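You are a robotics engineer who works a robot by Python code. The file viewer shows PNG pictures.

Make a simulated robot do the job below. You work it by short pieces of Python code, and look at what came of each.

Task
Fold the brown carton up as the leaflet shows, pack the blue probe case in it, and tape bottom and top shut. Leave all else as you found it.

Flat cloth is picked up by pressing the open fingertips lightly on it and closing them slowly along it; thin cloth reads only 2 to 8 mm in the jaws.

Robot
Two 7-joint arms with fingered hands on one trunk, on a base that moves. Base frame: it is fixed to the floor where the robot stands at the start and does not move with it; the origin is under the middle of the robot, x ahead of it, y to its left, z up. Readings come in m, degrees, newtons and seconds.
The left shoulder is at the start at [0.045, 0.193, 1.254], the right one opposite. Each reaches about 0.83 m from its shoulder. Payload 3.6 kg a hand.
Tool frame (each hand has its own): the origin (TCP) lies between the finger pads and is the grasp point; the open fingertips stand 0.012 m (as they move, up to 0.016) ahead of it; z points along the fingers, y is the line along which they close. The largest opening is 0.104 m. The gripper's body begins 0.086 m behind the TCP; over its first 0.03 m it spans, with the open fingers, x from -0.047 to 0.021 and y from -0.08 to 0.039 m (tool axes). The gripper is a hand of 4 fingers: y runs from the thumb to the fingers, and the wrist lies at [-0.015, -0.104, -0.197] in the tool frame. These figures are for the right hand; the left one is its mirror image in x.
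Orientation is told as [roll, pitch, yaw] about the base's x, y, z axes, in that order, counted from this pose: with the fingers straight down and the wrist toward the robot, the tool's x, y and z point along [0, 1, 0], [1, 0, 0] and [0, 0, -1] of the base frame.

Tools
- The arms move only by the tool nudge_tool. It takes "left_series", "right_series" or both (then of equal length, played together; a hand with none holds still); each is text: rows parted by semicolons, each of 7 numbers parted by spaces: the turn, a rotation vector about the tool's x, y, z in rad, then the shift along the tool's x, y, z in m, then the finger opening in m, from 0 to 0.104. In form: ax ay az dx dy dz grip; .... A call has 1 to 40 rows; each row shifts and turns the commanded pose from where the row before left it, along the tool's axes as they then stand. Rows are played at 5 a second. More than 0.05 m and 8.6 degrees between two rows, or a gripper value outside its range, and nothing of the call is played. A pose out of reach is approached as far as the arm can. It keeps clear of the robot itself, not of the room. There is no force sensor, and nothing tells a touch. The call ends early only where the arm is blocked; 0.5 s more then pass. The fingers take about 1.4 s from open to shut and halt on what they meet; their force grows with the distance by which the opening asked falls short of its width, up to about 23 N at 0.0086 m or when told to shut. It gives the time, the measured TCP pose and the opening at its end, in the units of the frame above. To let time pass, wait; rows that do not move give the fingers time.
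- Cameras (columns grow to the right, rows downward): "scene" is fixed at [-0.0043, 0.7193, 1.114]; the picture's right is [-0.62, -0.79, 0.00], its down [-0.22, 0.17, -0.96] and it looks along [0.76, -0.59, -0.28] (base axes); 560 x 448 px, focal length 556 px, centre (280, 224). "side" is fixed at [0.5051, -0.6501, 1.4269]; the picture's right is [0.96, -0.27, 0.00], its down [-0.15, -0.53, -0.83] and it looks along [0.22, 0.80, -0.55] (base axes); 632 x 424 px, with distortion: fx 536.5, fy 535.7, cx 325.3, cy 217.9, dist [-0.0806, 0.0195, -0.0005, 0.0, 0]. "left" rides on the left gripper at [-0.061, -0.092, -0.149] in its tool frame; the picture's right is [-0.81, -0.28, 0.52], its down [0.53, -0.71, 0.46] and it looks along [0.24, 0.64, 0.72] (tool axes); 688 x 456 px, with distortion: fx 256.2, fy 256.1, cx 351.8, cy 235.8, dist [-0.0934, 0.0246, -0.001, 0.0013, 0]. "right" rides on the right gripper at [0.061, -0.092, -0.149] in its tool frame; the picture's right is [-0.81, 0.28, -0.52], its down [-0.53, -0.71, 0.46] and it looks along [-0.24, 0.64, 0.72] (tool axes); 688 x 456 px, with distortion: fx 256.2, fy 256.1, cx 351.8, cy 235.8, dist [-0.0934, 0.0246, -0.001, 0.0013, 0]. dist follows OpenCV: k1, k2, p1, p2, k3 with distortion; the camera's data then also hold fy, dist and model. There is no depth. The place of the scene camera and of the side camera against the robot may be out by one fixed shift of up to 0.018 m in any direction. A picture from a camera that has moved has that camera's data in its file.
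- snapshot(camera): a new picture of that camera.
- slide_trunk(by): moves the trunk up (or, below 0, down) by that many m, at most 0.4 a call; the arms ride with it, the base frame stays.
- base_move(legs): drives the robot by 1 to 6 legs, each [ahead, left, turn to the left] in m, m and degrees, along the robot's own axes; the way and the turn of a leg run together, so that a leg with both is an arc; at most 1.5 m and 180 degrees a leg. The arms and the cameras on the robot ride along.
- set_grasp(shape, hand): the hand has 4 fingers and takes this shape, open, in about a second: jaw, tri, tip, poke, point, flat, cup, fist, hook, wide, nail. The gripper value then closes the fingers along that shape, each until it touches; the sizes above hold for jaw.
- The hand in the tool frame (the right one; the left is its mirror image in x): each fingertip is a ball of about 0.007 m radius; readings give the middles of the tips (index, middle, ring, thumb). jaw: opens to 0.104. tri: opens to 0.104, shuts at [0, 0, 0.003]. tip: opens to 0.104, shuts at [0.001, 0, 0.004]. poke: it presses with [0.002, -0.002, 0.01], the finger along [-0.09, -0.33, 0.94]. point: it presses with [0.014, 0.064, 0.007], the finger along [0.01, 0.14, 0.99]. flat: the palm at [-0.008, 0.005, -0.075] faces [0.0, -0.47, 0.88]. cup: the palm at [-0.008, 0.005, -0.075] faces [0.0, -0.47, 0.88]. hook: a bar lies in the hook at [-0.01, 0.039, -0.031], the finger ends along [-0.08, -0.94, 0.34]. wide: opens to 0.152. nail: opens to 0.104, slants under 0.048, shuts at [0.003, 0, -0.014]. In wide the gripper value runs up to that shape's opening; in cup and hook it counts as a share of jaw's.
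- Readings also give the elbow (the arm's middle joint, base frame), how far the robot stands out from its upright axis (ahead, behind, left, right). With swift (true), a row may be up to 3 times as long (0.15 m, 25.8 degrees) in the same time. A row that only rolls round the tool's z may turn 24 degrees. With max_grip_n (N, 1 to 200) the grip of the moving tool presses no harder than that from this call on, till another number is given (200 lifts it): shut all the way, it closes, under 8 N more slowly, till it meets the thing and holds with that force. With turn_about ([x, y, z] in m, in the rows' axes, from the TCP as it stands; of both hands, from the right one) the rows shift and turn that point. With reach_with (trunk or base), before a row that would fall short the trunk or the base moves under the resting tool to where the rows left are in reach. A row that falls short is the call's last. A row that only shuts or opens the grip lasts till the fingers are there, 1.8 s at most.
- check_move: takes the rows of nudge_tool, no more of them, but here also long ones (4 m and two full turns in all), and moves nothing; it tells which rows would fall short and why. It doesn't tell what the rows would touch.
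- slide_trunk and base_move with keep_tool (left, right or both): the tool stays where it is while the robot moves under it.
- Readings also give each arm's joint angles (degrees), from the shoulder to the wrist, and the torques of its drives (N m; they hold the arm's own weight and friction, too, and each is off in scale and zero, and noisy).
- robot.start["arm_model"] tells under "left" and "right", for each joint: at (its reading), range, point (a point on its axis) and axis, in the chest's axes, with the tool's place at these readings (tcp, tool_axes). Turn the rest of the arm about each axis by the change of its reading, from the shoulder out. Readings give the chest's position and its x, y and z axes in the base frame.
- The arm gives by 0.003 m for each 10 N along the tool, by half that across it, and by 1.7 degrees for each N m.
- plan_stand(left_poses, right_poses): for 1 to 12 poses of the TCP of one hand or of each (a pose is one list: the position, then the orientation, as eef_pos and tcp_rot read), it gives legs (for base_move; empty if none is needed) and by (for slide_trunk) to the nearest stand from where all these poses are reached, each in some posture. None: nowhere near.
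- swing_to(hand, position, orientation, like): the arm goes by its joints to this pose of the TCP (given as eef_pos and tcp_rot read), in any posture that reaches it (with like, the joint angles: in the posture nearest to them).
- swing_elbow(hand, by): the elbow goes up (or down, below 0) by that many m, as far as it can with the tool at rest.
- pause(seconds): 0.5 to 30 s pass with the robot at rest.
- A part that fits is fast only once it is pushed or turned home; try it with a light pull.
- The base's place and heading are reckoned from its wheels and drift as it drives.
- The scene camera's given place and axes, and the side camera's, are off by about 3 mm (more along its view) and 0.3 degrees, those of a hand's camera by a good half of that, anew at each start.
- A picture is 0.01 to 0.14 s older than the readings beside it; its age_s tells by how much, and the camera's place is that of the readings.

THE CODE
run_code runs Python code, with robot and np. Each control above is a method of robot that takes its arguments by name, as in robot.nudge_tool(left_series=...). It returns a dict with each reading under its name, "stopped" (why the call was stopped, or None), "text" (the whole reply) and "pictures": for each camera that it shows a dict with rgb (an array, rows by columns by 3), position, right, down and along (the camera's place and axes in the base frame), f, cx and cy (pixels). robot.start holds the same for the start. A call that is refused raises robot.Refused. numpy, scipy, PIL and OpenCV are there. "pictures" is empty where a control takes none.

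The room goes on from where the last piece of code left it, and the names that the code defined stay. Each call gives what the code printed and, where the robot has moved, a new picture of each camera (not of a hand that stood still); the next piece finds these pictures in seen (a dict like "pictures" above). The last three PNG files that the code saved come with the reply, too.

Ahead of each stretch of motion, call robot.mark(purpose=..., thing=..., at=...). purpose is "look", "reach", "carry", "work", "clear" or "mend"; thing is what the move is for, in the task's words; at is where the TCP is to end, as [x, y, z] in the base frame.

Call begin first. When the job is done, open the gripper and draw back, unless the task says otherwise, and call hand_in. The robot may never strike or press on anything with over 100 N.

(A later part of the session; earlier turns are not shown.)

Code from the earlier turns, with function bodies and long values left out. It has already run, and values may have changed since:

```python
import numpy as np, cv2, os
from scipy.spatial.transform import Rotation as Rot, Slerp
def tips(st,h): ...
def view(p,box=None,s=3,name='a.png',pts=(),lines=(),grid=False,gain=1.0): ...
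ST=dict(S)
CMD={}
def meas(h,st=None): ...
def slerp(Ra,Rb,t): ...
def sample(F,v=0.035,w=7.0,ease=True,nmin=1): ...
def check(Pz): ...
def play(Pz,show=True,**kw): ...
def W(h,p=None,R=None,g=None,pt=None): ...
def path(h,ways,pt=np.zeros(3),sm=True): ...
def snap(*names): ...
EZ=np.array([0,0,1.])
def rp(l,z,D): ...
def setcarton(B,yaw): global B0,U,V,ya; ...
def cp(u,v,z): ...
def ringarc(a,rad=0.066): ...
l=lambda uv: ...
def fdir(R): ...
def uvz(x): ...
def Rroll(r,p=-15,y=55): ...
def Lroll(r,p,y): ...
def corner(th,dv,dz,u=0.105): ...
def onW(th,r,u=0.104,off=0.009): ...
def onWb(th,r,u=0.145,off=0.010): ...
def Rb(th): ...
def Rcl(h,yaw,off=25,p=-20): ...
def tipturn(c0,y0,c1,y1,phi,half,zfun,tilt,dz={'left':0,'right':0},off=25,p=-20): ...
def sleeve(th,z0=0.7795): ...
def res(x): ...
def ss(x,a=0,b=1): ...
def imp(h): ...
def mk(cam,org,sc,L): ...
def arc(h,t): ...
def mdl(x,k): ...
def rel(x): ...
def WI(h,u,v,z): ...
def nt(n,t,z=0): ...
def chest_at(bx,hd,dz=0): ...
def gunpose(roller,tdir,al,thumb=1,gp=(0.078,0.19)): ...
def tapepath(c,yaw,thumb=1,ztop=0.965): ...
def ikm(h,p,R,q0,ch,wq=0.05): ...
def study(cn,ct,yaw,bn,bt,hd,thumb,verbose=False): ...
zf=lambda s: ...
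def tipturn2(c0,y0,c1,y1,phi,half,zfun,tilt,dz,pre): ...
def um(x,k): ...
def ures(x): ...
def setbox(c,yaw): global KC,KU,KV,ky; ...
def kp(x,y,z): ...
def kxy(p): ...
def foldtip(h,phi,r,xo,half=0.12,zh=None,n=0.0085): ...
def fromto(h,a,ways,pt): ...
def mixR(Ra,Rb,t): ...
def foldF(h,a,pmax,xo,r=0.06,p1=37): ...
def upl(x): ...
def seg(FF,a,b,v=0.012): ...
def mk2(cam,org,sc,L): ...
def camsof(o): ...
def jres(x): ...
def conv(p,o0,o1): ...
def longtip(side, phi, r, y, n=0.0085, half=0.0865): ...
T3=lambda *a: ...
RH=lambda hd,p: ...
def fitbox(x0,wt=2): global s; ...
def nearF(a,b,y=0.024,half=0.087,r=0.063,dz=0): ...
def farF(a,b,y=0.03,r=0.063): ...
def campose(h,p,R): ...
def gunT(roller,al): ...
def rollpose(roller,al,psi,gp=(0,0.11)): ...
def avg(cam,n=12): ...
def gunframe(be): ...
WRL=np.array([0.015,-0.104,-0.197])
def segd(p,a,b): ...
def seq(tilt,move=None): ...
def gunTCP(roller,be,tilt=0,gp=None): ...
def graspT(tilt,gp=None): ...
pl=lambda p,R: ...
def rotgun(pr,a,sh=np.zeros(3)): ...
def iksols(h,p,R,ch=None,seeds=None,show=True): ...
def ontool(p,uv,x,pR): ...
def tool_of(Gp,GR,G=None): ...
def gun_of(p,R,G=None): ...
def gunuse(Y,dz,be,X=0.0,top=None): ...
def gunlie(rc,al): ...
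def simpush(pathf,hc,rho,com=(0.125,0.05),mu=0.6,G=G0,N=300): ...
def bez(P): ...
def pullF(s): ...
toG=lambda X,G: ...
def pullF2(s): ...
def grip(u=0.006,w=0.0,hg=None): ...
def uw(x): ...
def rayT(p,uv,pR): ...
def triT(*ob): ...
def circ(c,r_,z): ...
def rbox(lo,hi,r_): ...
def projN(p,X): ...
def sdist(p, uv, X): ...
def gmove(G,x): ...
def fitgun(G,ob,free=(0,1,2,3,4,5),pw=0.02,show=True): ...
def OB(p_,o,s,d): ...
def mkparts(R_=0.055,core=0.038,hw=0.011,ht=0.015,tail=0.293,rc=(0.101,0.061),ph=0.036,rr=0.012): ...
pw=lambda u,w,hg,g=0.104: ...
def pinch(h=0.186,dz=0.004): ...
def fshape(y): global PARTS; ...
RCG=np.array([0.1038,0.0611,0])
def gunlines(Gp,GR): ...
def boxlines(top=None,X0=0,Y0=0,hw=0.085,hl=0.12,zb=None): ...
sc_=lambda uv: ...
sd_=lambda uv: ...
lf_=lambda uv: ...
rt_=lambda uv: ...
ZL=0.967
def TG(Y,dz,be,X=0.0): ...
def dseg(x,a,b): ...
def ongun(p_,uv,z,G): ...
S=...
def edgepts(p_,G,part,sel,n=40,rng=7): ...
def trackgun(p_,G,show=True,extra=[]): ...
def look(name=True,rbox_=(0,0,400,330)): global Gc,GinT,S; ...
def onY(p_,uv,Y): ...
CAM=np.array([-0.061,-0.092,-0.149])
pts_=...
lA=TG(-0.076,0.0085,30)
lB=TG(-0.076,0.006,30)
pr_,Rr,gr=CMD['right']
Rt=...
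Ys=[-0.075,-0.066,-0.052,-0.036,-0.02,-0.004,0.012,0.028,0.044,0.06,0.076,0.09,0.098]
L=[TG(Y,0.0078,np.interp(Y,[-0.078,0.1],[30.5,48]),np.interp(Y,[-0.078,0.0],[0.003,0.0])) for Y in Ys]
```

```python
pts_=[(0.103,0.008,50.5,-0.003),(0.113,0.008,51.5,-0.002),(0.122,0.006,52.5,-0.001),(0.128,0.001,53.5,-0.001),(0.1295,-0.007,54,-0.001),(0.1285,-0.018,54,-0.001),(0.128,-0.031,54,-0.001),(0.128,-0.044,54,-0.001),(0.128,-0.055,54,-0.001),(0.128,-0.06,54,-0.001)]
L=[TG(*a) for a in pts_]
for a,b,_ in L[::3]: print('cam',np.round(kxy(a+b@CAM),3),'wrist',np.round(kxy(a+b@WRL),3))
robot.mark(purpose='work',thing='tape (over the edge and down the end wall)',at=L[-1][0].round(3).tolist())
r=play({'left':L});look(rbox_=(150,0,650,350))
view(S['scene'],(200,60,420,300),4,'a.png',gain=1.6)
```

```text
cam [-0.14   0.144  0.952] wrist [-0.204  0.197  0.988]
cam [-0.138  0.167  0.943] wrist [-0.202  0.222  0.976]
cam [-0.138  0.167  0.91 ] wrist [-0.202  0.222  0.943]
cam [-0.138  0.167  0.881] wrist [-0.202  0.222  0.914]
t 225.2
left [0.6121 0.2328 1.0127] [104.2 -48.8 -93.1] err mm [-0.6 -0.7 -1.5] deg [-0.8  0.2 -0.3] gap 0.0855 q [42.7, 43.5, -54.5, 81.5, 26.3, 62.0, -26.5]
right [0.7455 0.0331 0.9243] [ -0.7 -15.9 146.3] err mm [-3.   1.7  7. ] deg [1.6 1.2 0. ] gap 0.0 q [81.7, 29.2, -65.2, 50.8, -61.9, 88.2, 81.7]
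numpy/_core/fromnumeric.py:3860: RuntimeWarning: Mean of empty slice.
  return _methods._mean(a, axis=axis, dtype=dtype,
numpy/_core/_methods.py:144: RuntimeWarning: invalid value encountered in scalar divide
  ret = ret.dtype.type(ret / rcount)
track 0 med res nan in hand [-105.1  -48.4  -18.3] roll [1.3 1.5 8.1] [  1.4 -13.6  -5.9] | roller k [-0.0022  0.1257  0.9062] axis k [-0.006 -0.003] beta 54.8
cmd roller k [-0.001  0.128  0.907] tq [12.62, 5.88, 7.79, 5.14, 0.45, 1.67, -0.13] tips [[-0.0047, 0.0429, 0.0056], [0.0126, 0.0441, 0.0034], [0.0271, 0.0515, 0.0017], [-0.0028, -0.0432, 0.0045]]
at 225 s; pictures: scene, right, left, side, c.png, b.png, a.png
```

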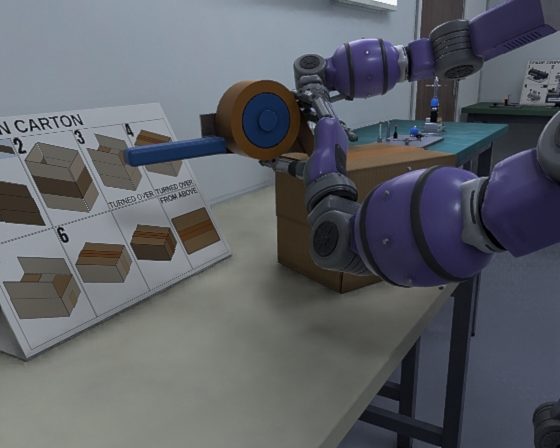

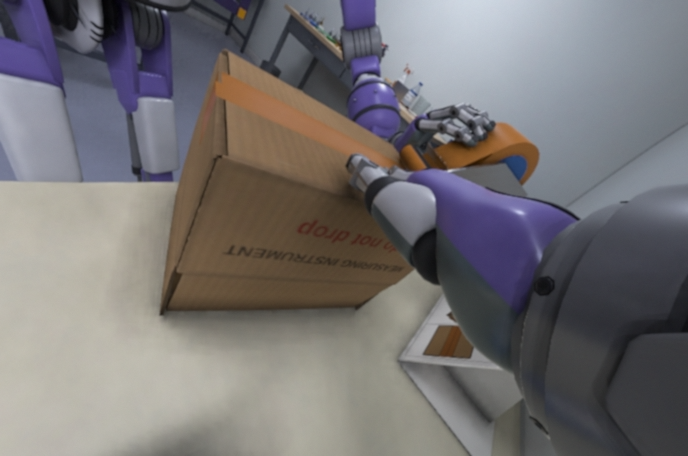

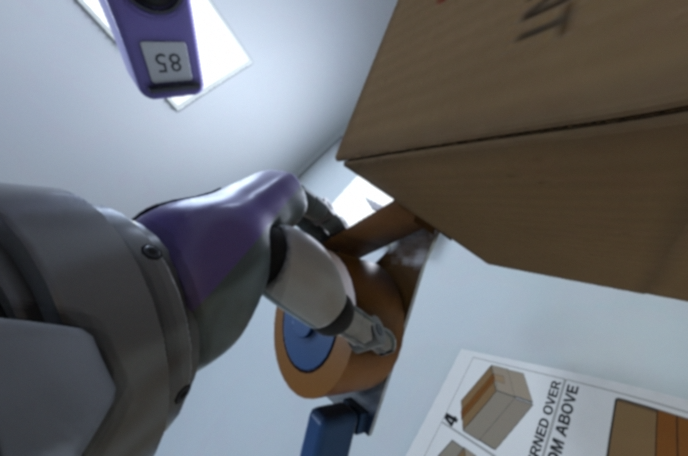

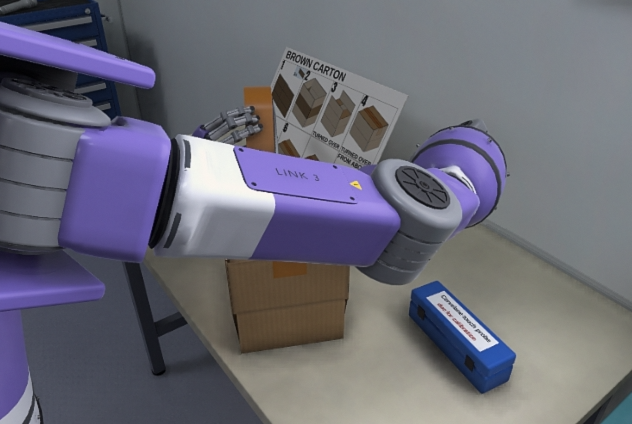

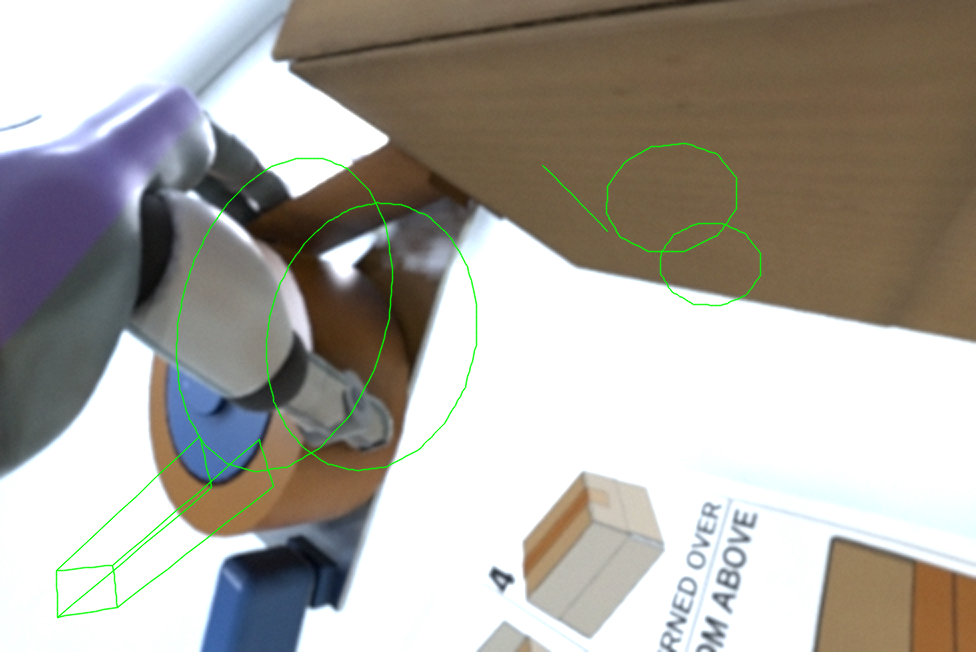

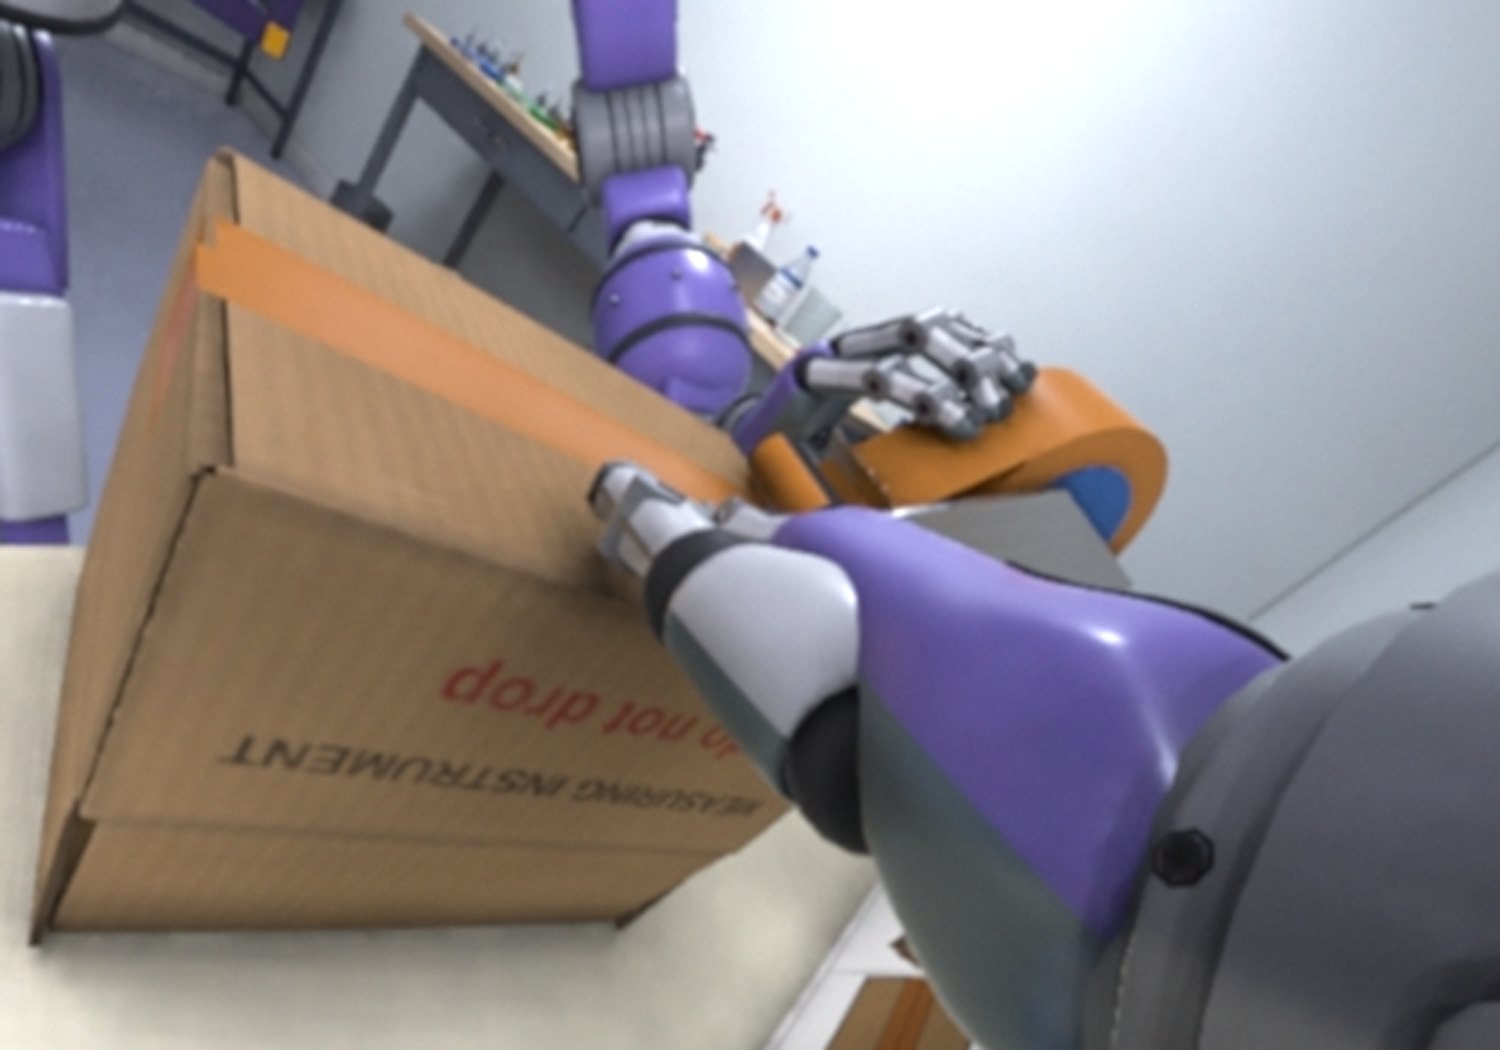

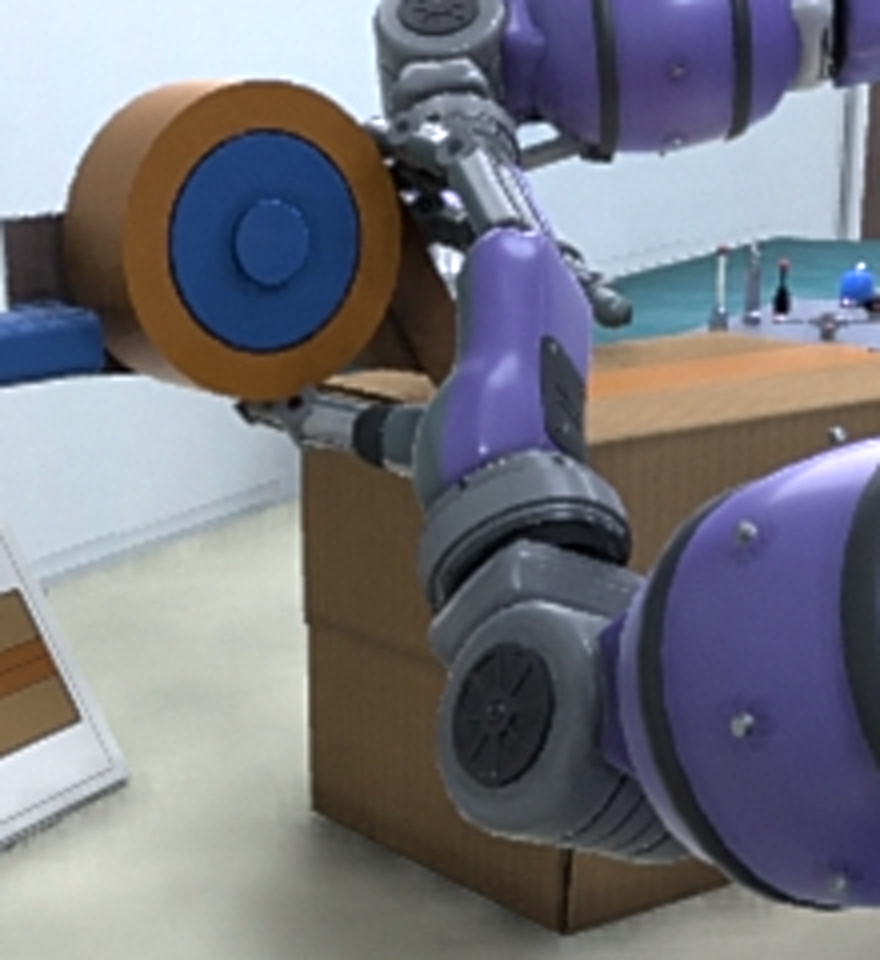

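```python
ob=OB(S['scene'],(200,60),4,{'core':[(168,240),(268,128),(360,240),(258,353)],'rolltop':[(123,240),(400,240),(262,398)],'rollbot':[(63,230)],'roll':[(220,79)],'handle':[(20,313),(20,381)]})
ob+=OB(S['left'],(200,130),2,{'core':[(166,400),(215,485)],'rolltop':[(150,400),(225,535)],'handle':[(205,640),(300,640),(225,565)],'rollbot':[(408,370)]})
ob+=OB(S['right'],(150,0),3,{'roller':[(752,470),(775,432),(810,475)],'rollbot':[(1168,470),(1120,550)],'roll':[(1090,382)]})
G7=fitgun(gunuse(0.11,0.012,90),ob,pw=0.005)
pN=meas('left');GT7=(pN[1].T@(G7[0]-pN[0]),pN[1].T@G7[1])
print('roller k',np.round(kxy(G7[0]),4),'beta',np.degrees(np.arctan2(G7[1][:,0]@KV,G7[1][2,0])),'axis',G7[1][:,2]@KV,G7[1][2,2])
print('roll in hand',np.round(GT7[0]+GT7[1]@RCG,4),np.round(np.degrees(Rot.from_matrix(GT7[1]).as_rotvec()),1),'roll k',kxy(G7[0]+G7[1]@RCG))
T=np.array([toG(x,G7)-RCG for x in tips(ST,'left')]);print(np.round(T,4),np.round(np.hypot(T[:,0],T[:,1]),4),np.round(np.degrees(np.arctan2(T[:,1],T[:,0]))))
print('tips k',np.round([kxy(x) for x in tips(ST,'left')],4))
pa=avg('scene',3)
view(pa,(110,50,400,220),4,'a.png',lines=gunlines(*G7),gain=1.6)
view(S['right'],(370,90,560,210),7,'b.png',lines=gunlines(*G7)+boxlines(hw=0.088,hl=0.1212)[:1],gain=1.5)
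view(S['left'],(240,140,520,456),4,'c.png',lines=gunlines(*G7),gain=1.6)
```

```text
dx [-8.2 -6.9  8.2  2.6 -5.8 -3.8] res [ 0.2  1.3  0.1  0.1 -0.4 -0.1 -1.   0.1  1.  -0.3 -0.1  0.3  0.8 -0.  -0.5  0.8  1.  -0.7  0.2 -1.  -0.2 -2.5 -0.3 -1.  -0.3]
roller k [-0.0083  0.1007  0.9823] beta 93.89946365949622 axis -0.10169250072285572 -0.04207068500004387
roll in hand [ 0.0364 -0.0046  0.023 ] [  6.4 -18.8 -44.7] roll k [0.0049 0.2076 1.0362]
[[-0.0651  0.0022 -0.0018]
 [-0.055   0.0142 -0.0096]
 [-0.0511  0.0288 -0.0158]
 [-0.0033 -0.0577 -0.0054]] [0.0651 0.0568 0.0586 0.0578] [178. 166. 151. -93.]
tips k [[-0.0033  0.1433  1.0429]
 [-0.0094  0.1548  1.0545]
 [-0.0145  0.1603  1.069 ]
 [-0.0036  0.2012  0.9791]]
0.5372263917670188
at 225 s; pictures: a.png, b.png, c.png
```

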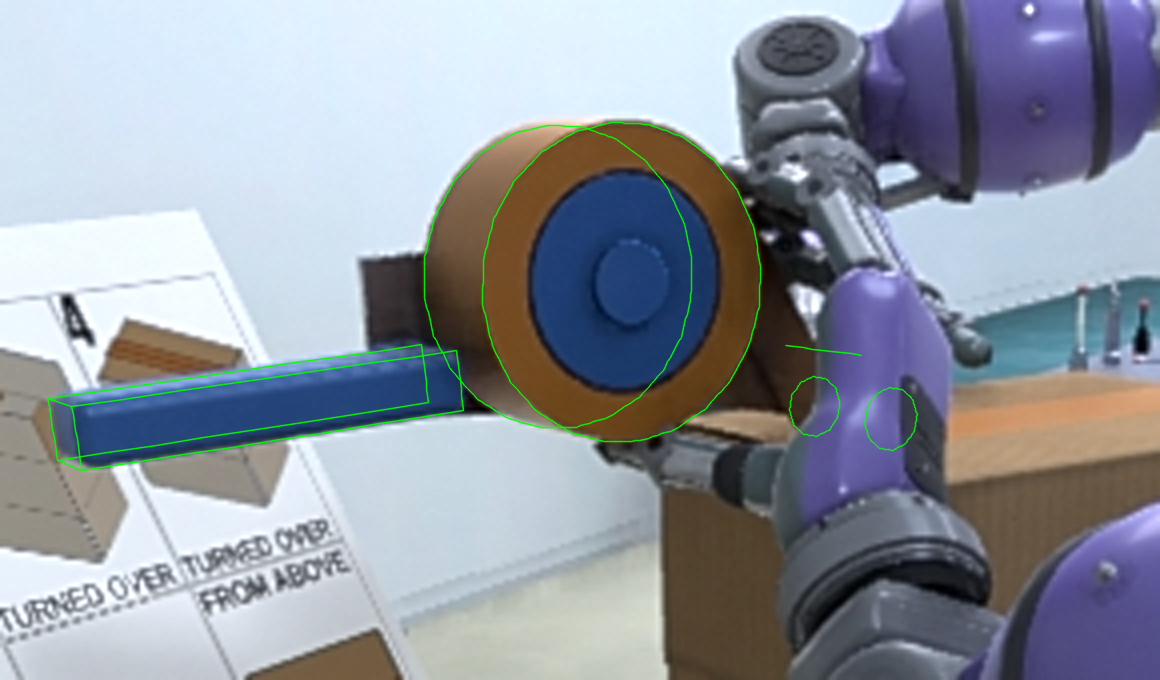

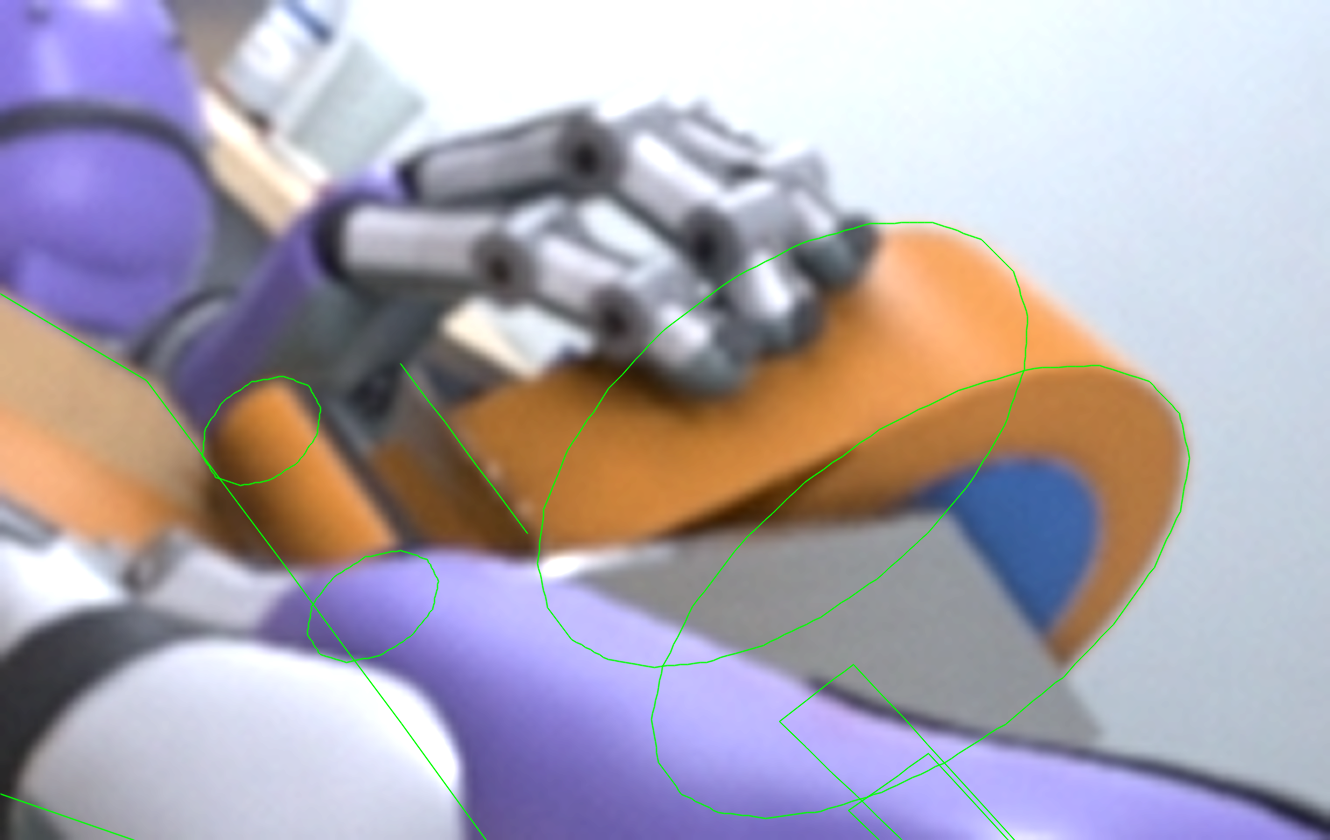

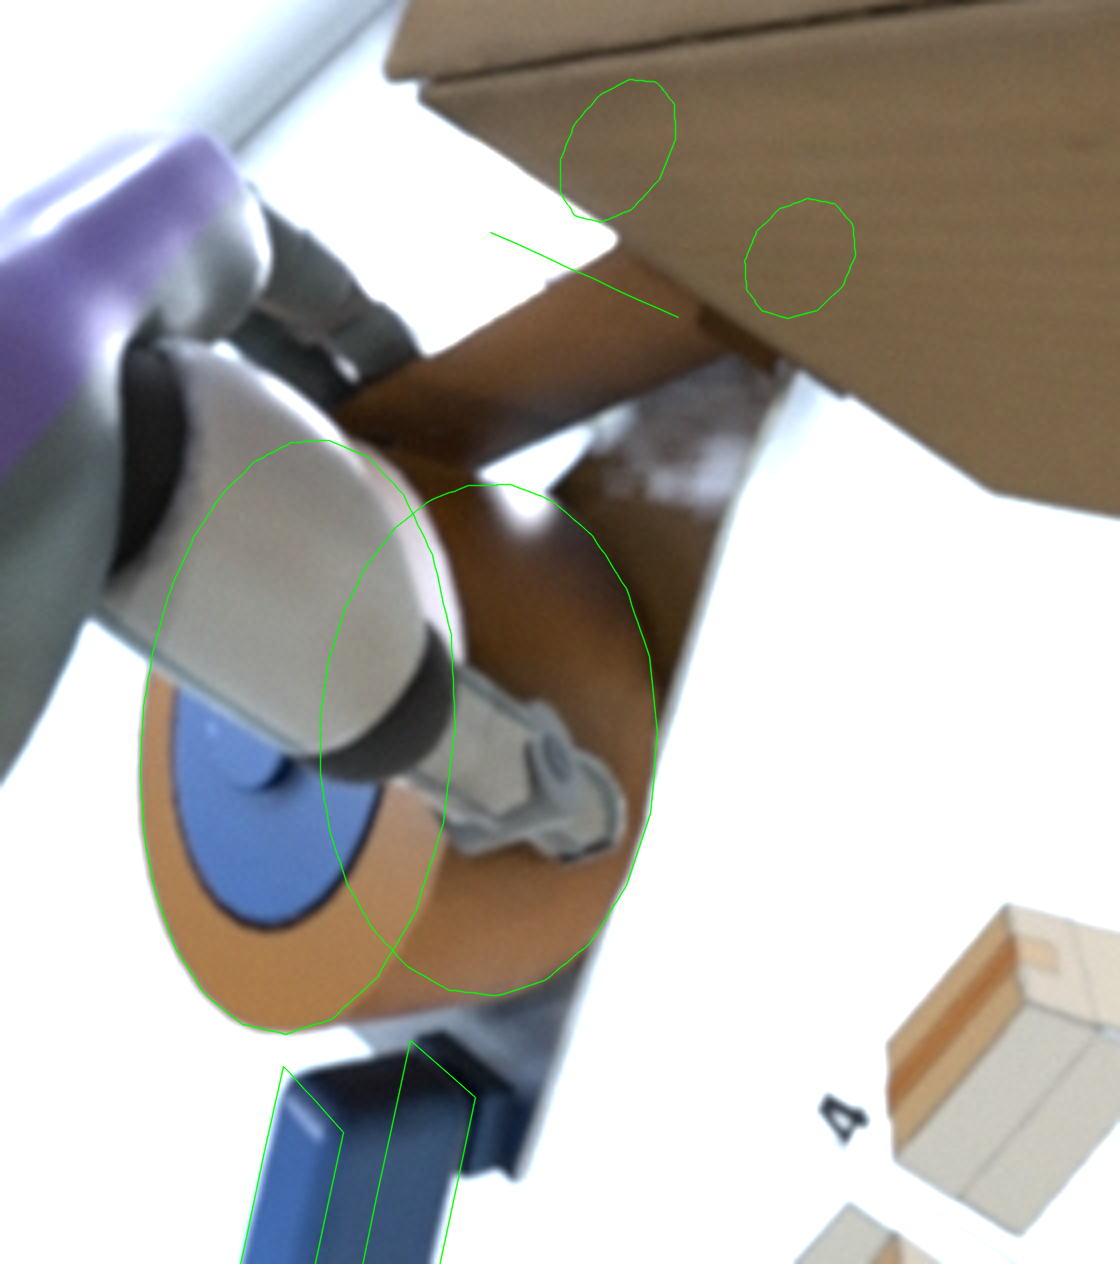

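```python
def gunlean(Y,dz,be,X=0.0,lean=0.0):
    Gp,GR=gunuse(Y,dz,be,X);return Gp,Rot.from_rotvec(-KV*np.radians(lean)).as_matrix()@GR
Gt=gunlean(0.1007,0.9835-ZL,68,-0.008,5);print('axis',Gt[1][:,2]@KV,Gt[1][2,2],'up leaning',(Gt[1]@RCG)@KU)
GT7c=(CMD['left'][1].T@(G7[0]-CMD['left'][0]),CMD['left'][1].T@G7[1])
GinT=GT7
Pz=sample({'left':path('left',[(*tool_of(*Gt),0.0)],pt=GT7[0])},v=0.012,w=3.5)
for a,b,_ in Pz['left'][::2]: print(np.round(kxy(gun_of(a,b)[0]),4),'cam',np.round(kxy(a+b@CAM),3),'wrist',np.round(kxy(a+b@WRL),3),'idx',np.round(kxy(a+b@[-0.005,0.055,-0.02]),3))
r=check(Pz)
```

```text
axis 4.358181053934533e-19 0.08715574274765815 up leaning -0.008326432416868795
[-0.0073  0.1018  0.9828] cam [-0.137  0.169  0.882] wrist [-0.202  0.223  0.915] idx [-0.028  0.129  1.049]
[-0.0075  0.1015  0.983 ] cam [-0.136  0.176  0.885] wrist [-0.204  0.224  0.921] idx [-0.032  0.121  1.051]
[-0.0077  0.1012  0.9832] cam [-0.135  0.183  0.889] wrist [-0.205  0.225  0.928] idx [-0.035  0.113  1.052]
[-0.0079  0.1009  0.9834] cam [-0.134  0.189  0.894] wrist [-0.206  0.225  0.934] idx [-0.038  0.104  1.052]
[-0.008   0.1007  0.9835] cam [-0.133  0.194  0.898] wrist [-0.208  0.225  0.939] idx [-0.04   0.098  1.051]
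9 rows; check: every row is in reach
left fingertips at the last pose, as now bent (base frame): [[0.602, 0.171, 1.056], [0.595, 0.177, 1.07], [0.587, 0.176, 1.085], [0.606, 0.252, 1.025]]
at 225 s; pictures: scene, side
```

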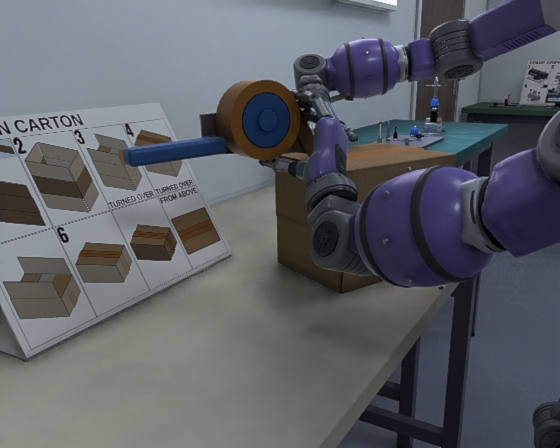

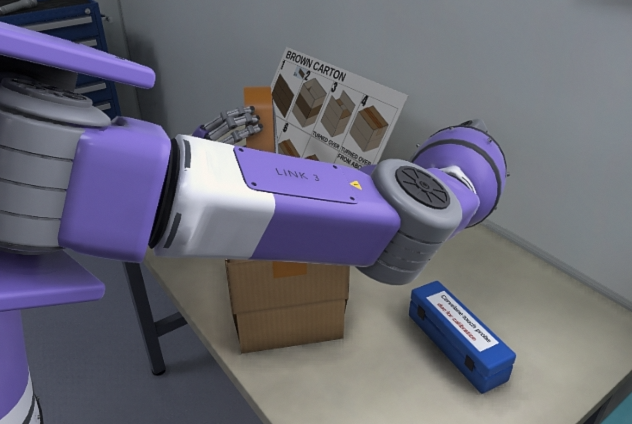

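```python
Pz={'left':[(a,b,0.072) for a,b,_ in Pz['left']]}
robot.mark(purpose='mend',thing='tape gun (slipped in the grip; seat it again)',at=Pz['left'][-1][0].round(3).tolist())
r=play(Pz)
S=snap();Gn=gun_of(*meas('left'))
print(ST['left_fingertips'],ST['left_joint torques'])
view(S['scene'],(130,0,420,220),4,'a.png',lines=gunlines(*Gn),gain=1.6)
view(S['right'],(370,40,600,210),6,'b.png',lines=gunlines(*Gn),gain=1.5)
view(S['left'],(240,100,560,456),3,'c.png',lines=gunlines(*Gn),gain=1.6)
```

```text
t 227.5
left [0.599  0.2129 1.0428] [114.  -23.  -92.8] err mm [1.1 0.5 1.6] deg [ 0.1  0.2 -0.2] gap 0.0821 q [41.7, 46.6, -51.4, 87.5, 15.0, 61.0, -44.8]
right [0.7461 0.0335 0.9235] [ -0.7 -15.8 146.3] err mm [-2.4  2.1  6.2] deg [1.6 1.1 0. ] gap 0.0961 q [81.7, 29.2, -65.3, 50.8, -62.0, 88.1, 81.6]
[[-0.0049, 0.0414, 0.0047], [0.0108, 0.0434, 0.0053], [0.0277, 0.0492, 0.0013], [-0.0028, -0.0432, 0.0045]] [11.82, 5.58, 7.35, 4.72, 0.8, 1.44, -0.1]
at 227 s; pictures: scene, right, left, side, a.png, b.png, c.png
```

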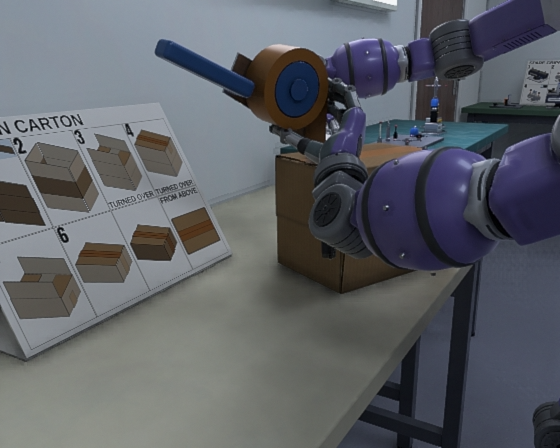

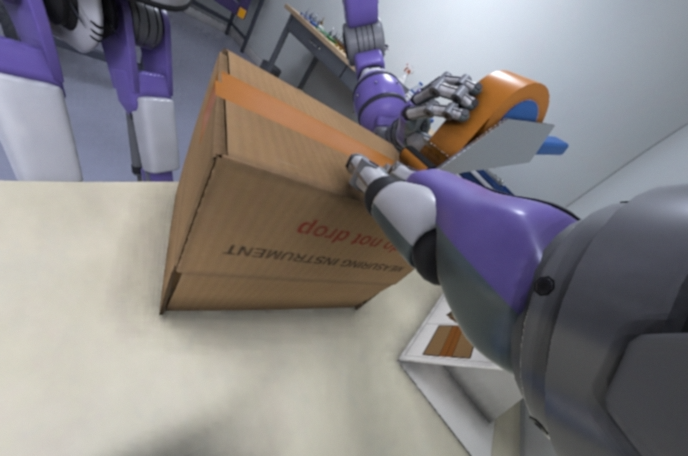

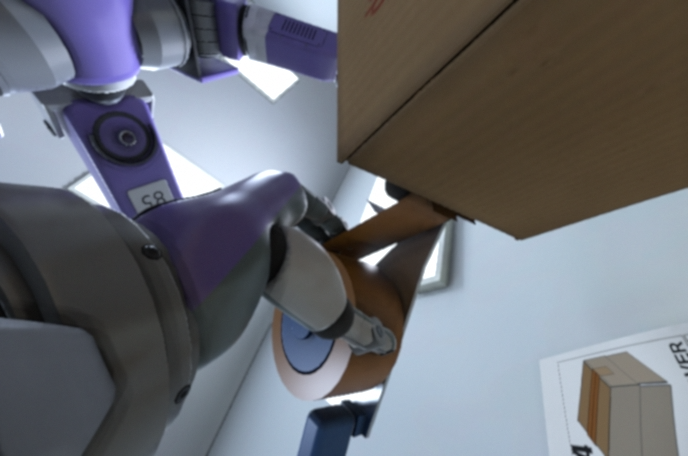

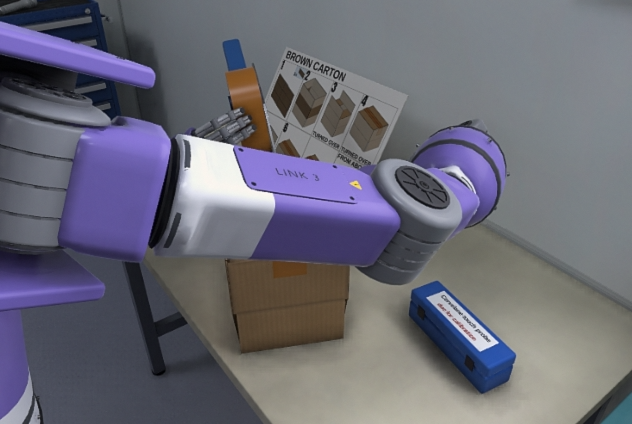

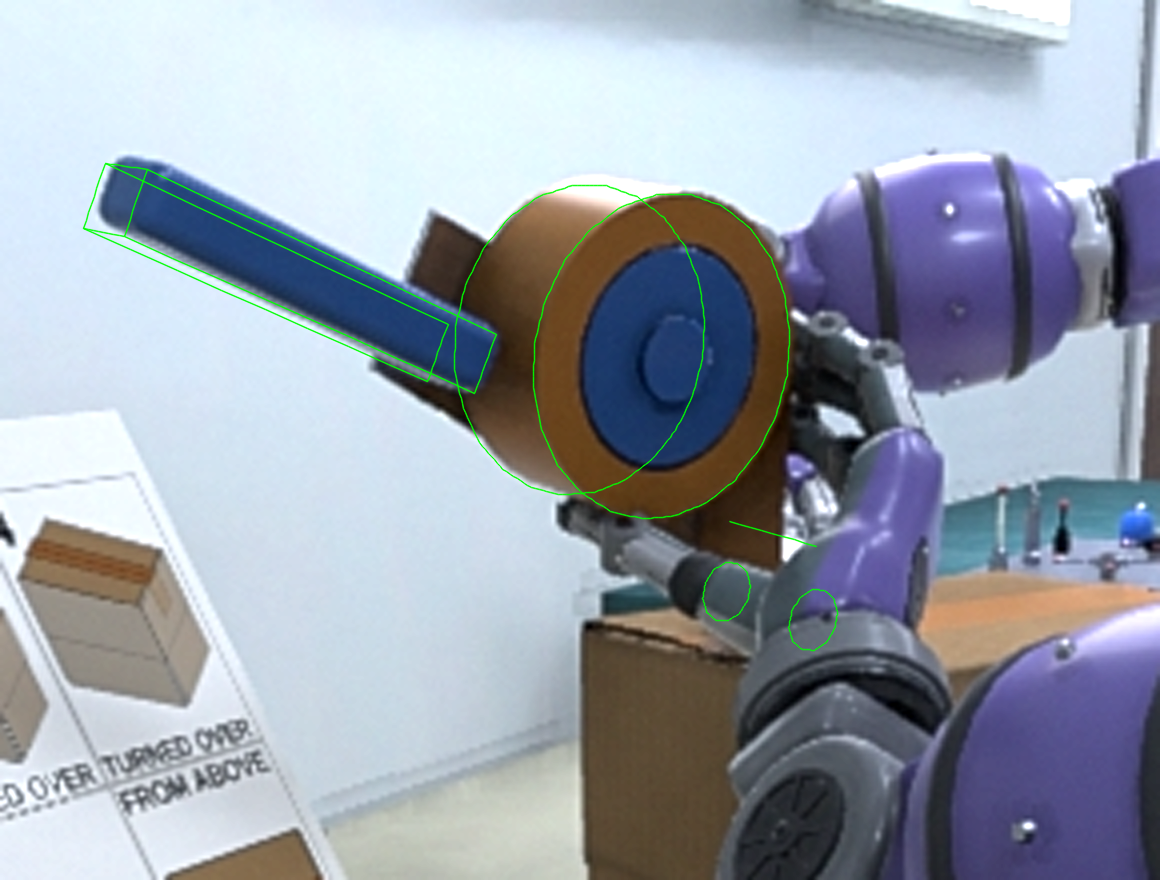

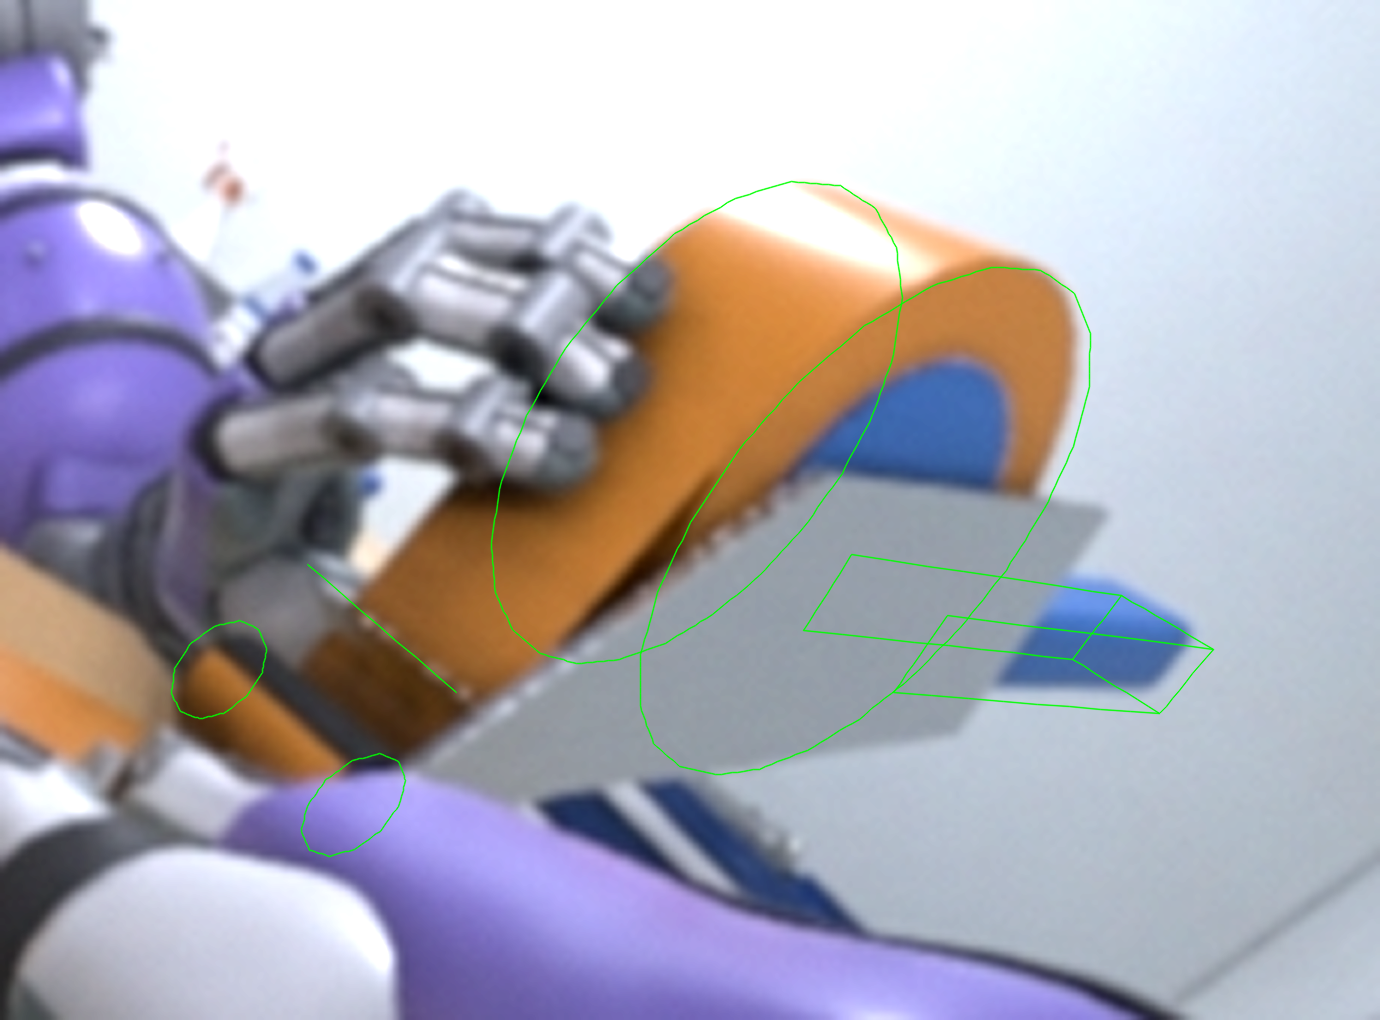

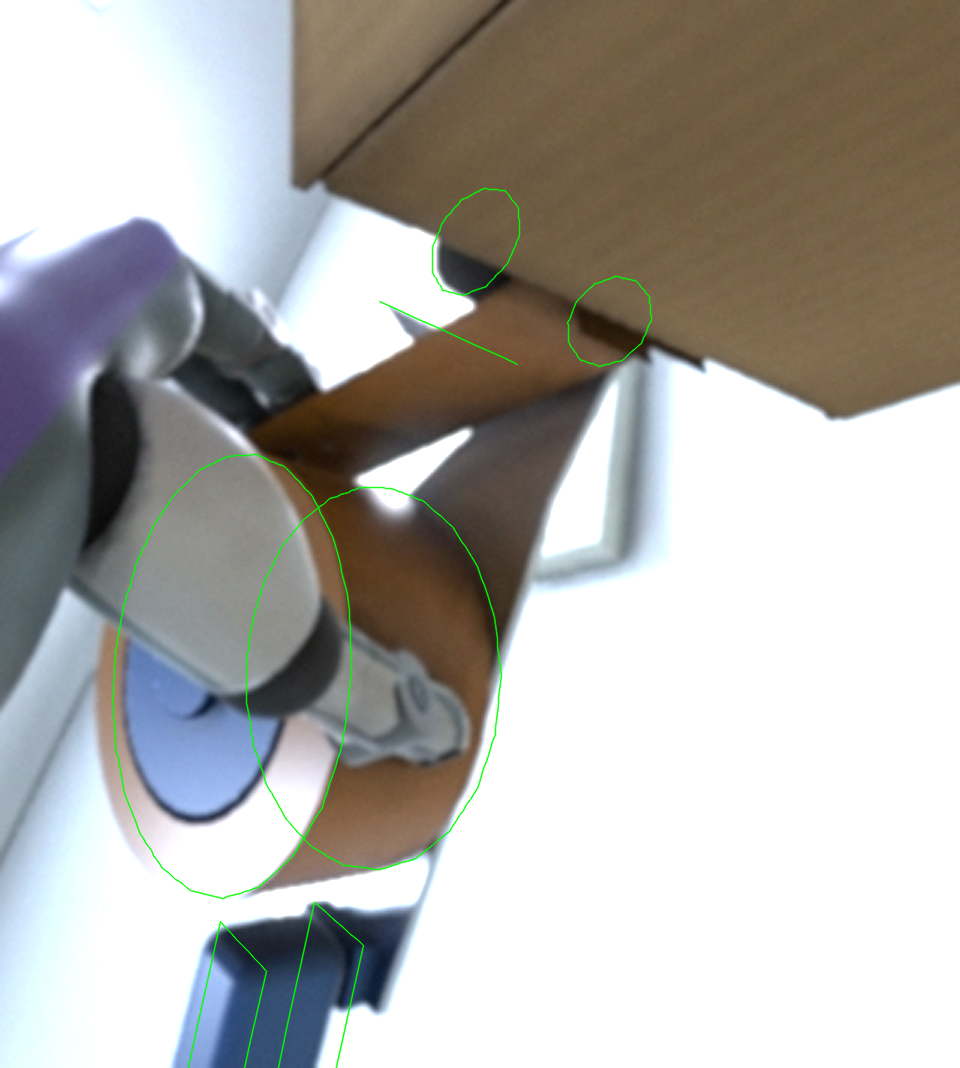

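```python
ob=OB(S['scene'],(130,0),4,{'core':[(580,365),(680,243),(756,340),(660,469)],'rolltop':[(533,365),(790,340),(650,519)],'rollbot':[(456,340)],'roll':[(600,175)],'handle':[(130,155),(98,205),(250,288),(300,232),(470,390)]})
ob+=OB(S['left'],(240,100),3,{'core':[(122,700),(197,823)],'rolltop':[(96,700),(130,850)],'handle':[(180,1040),(325,1040),(212,935)],'rollbot':[(495,660)],'rollertop':[(438,260),(470,296)]})
ob+=OB(S['right'],(370,40),6,{'roller':[(185,680),(245,622)],'rollbot':[(1078,340),(1035,490)],'rolltop':[(700,222)],'roll':[(900,212)],'handle':[(1193,635),(1100,580),(1080,686)]})
G8=fitgun(Gn,ob,pw=0.01)
def gstate(G):
    pN=meas('left');GT=(pN[1].T@(G[0]-pN[0]),pN[1].T@G[1])
    print('roller k',np.round(kxy(G[0]),4),'beta %.1f'%np.degrees(np.arctan2(G[1][:,0]@KV,G[1][2,0])),'axis',np.round([G[1][:,2]@KV,G[1][2,2]],3),'roll in hand',np.round(GT[0]+GT[1]@RCG,4),np.round(np.degrees(Rot.from_matrix(GT[1]).as_rotvec()),1))
    T=np.array([toG(x,G)-RCG for x in tips(ST,'left')]);print(' tips r',np.round(np.hypot(T[:,0],T[:,1]),4),'ang',np.round(np.degrees(np.arctan2(T[:,1],T[:,0]))),'z',np.round(T[:,2],4))
    return GT
GT8=gstate(G8)
def ltips(g):
    y=g/2+0.007;dz=np.interp(g,[0.072,0.104],[0.0035,0.0])
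    return np.array([[-0.0055,y-0.001,0.001+dz],[0.011,y,0.004+dz*0.4],[0.0275,y,0.0002+dz*0.4],[-0.002,-y,0.0005+dz]])
thG=toG(tips(ST,'left')[3],G8)
Rend=Rot.from_rotvec(np.radians([1.5,-12,-12])).as_matrix()
def seat(s,g):
    Rg=slerp(GT8[1],Rend,s);th=thG.copy();v=th[:2]-RCG[:2];a=np.arctan2(v[1],v[0])+np.radians(4*s);th[:2]=RCG[:2]+0.0595*np.array([np.cos(a),np.sin(a)]);th[2]+=0.003*s
    return (ltips(g)[3]-Rg@th,Rg)
def rmin(s,g):
    o,Rg=seat(s,g);T=(ltips(g)[:3]-o)@Rg-RCG;return np.hypot(T[:,0],T[:,1]),T[:,2]
from scipy.optimize import brentq
for s in np.linspace(0,1,9):
    g=brentq(lambda g:rmin(s,g)[0].min()-0.0597,0.06,0.12);o,Rg=seat(s,g);print(s,round(g,4),np.round(rmin(s,g)[0],4),np.round(rmin(s,g)[1],3),np.round(o+Rg@RCG,4))
```

```text
dx [ 1.5  1.1 -3.2 -1.9  1.4  0.6] res [ 0.   1.   0.2 -0.2  0.8 -0.6  0.1  0.   0.9  0.7 -0.8 -0.7  0.5  0.9  0.6  0.3  0.2  0.2  0.8  1.6 -0.3  1.2 -0.2 -2.3 -0.6  1.  -0.1 -0.3 -1.8 -0.4  0.3
  0.1  0.3]
roller k [-0.0057  0.1032  0.9855] beta 67.5 axis [0.006 0.123] roll in hand [ 0.0386 -0.0051  0.0207] [  5.1 -16.7 -44.3]
 tips r [0.0657 0.0578 0.057  0.0584] ang [179. 167. 151. -95.] z [-0.0013 -0.0053 -0.0139 -0.0045]
0.0 0.0815 [0.0738 0.0653 0.0597] [-0.    -0.004 -0.012] [ 0.0402 -0.0089  0.0194]
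0.125 0.086 [0.0726 0.0646 0.0597] [-0.001 -0.003 -0.012] [ 0.0374 -0.0078  0.0174]
0.25 0.09 [0.0711 0.0639 0.0597] [-0.001 -0.003 -0.011] [ 0.0342 -0.0066  0.0155]
0.375 0.0935 [0.0696 0.063  0.0597] [-0.001 -0.003 -0.011] [ 0.0308 -0.0055  0.0136]
0.5 0.0965 [0.0678 0.0621 0.0597] [-0.001 -0.003 -0.011] [ 0.0272 -0.0044  0.0118]
0.625 0.0988 [0.0659 0.0611 0.0597] [-0.001 -0.002 -0.01 ] [ 0.0233 -0.0032  0.01  ]
0.75 0.1005 [0.0638 0.0601 0.0597] [-0.001 -0.002 -0.01 ] [ 0.0193 -0.0021  0.0083]
0.875 0.1022 [0.0623 0.0597 0.0605] [-0.001 -0.002 -0.009] [ 0.0151 -0.0014  0.0066]
1.0 0.1037 [0.0611 0.0597 0.0616] [-0.001 -0.001 -0.008] [ 0.0108 -0.0009  0.0051]
at 227 s; pictures: none, as the robot has not moved
```

```python
RI=np.array([0.0121,0.0962,-0.0251]);GD=np.array([0.085,0.058,0.0295+0.007+0.001])
Rgd=RH(138,-12)
gp=G8[0]+G8[1]@GD;print(kxy(gp))
pr_,Rr,gr=CMD['right'];HOLD=CMD['right'];i0=pr_+Rr@RI
ways=[W('right',i0+EZ*0.035+0.008*KV,Rr,pt=RI),W('right',gp+0.028*KU-0.02*KV-0.01*EZ,Rgd,pt=RI),W('right',gp+0.008*KU,Rgd,pt=RI)]
Pz=sample({'right':path('right',ways,pt=RI)},v=0.028)
Pz['right']+=[W('right',gp+0.003*KU,Rgd,pt=RI),W('right',gp,Rgd,pt=RI)]
RT_=np.array(ST['right_fingertips'])
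print([round(float(min(toG(a+b@x,G8)[2] for x in RT_)),3) for a,b,_ in Pz['right']])
r=check(Pz)
if 'every row is in reach' in r['text']:
    robot.mark(purpose='mend',thing='tape gun (steady it at its side plate)',at=Pz['right'][-1][0].round(3).tolist())
    r=play(Pz);S=snap()
    print(np.round([toG(x,G8) for x in tips(ST,'right')],4),ST['left_fingertips'])
    view(S['right'],(200,20,600,300),3,'b.png',lines=gunlines(*G8),gain=1.3)
    view(S['side'],(170,20,370,180),5,'a.png',lines=gunlines(*G8),gain=1.4)
    view(S['left'],(240,100,560,456),3,'c.png',lines=gunlines(*G8),gain=1.6)
```

```text
[0.0205 0.1595 1.0757]
[0.057, 0.059, 0.061, 0.061, 0.062, 0.061, 0.053, 0.045, 0.04, 0.037]
10 rows; check: every row is in reach
right fingertips at the last pose, as now bent (base frame): [[0.64, 0.218, 1.075], [0.649, 0.242, 1.072], [0.67, 0.252, 1.075], [0.653, 0.167, 1.089]]
t 230.0
left [0.5995 0.2134 1.0425] [114.1 -23.3 -92.9] err mm [1.6 1.  1.3] deg [-0.2  0.1 -0.2] gap 0.0777 q [41.7, 46.6, -51.4, 87.5, 15.0, 61.1, -44.7]
right [0.714  0.1653 1.0302] [ -0.1 -11.8 136. ] err mm [ 0.3  0.9 -0.9] deg [-0.1 -0.2 -0.1] gap 0.0961 q [94.5, 16.7, -67.2, 51.9, -66.4, 78.7, 107.4]
[[0.085  0.0547 0.037 ]
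 [0.1055 0.0431 0.0443]
 [0.1155 0.0387 0.0663]
 [0.0436 0.0866 0.0525]] [[-0.005, 0.0405, 0.0044], [0.0108, 0.0434, 0.0053], [0.0277, 0.0492, 0.0013], [-0.0028, -0.0432, 0.0045]]
at 230 s; pictures: scene, right, left, side, b.png, a.png, c.png
```

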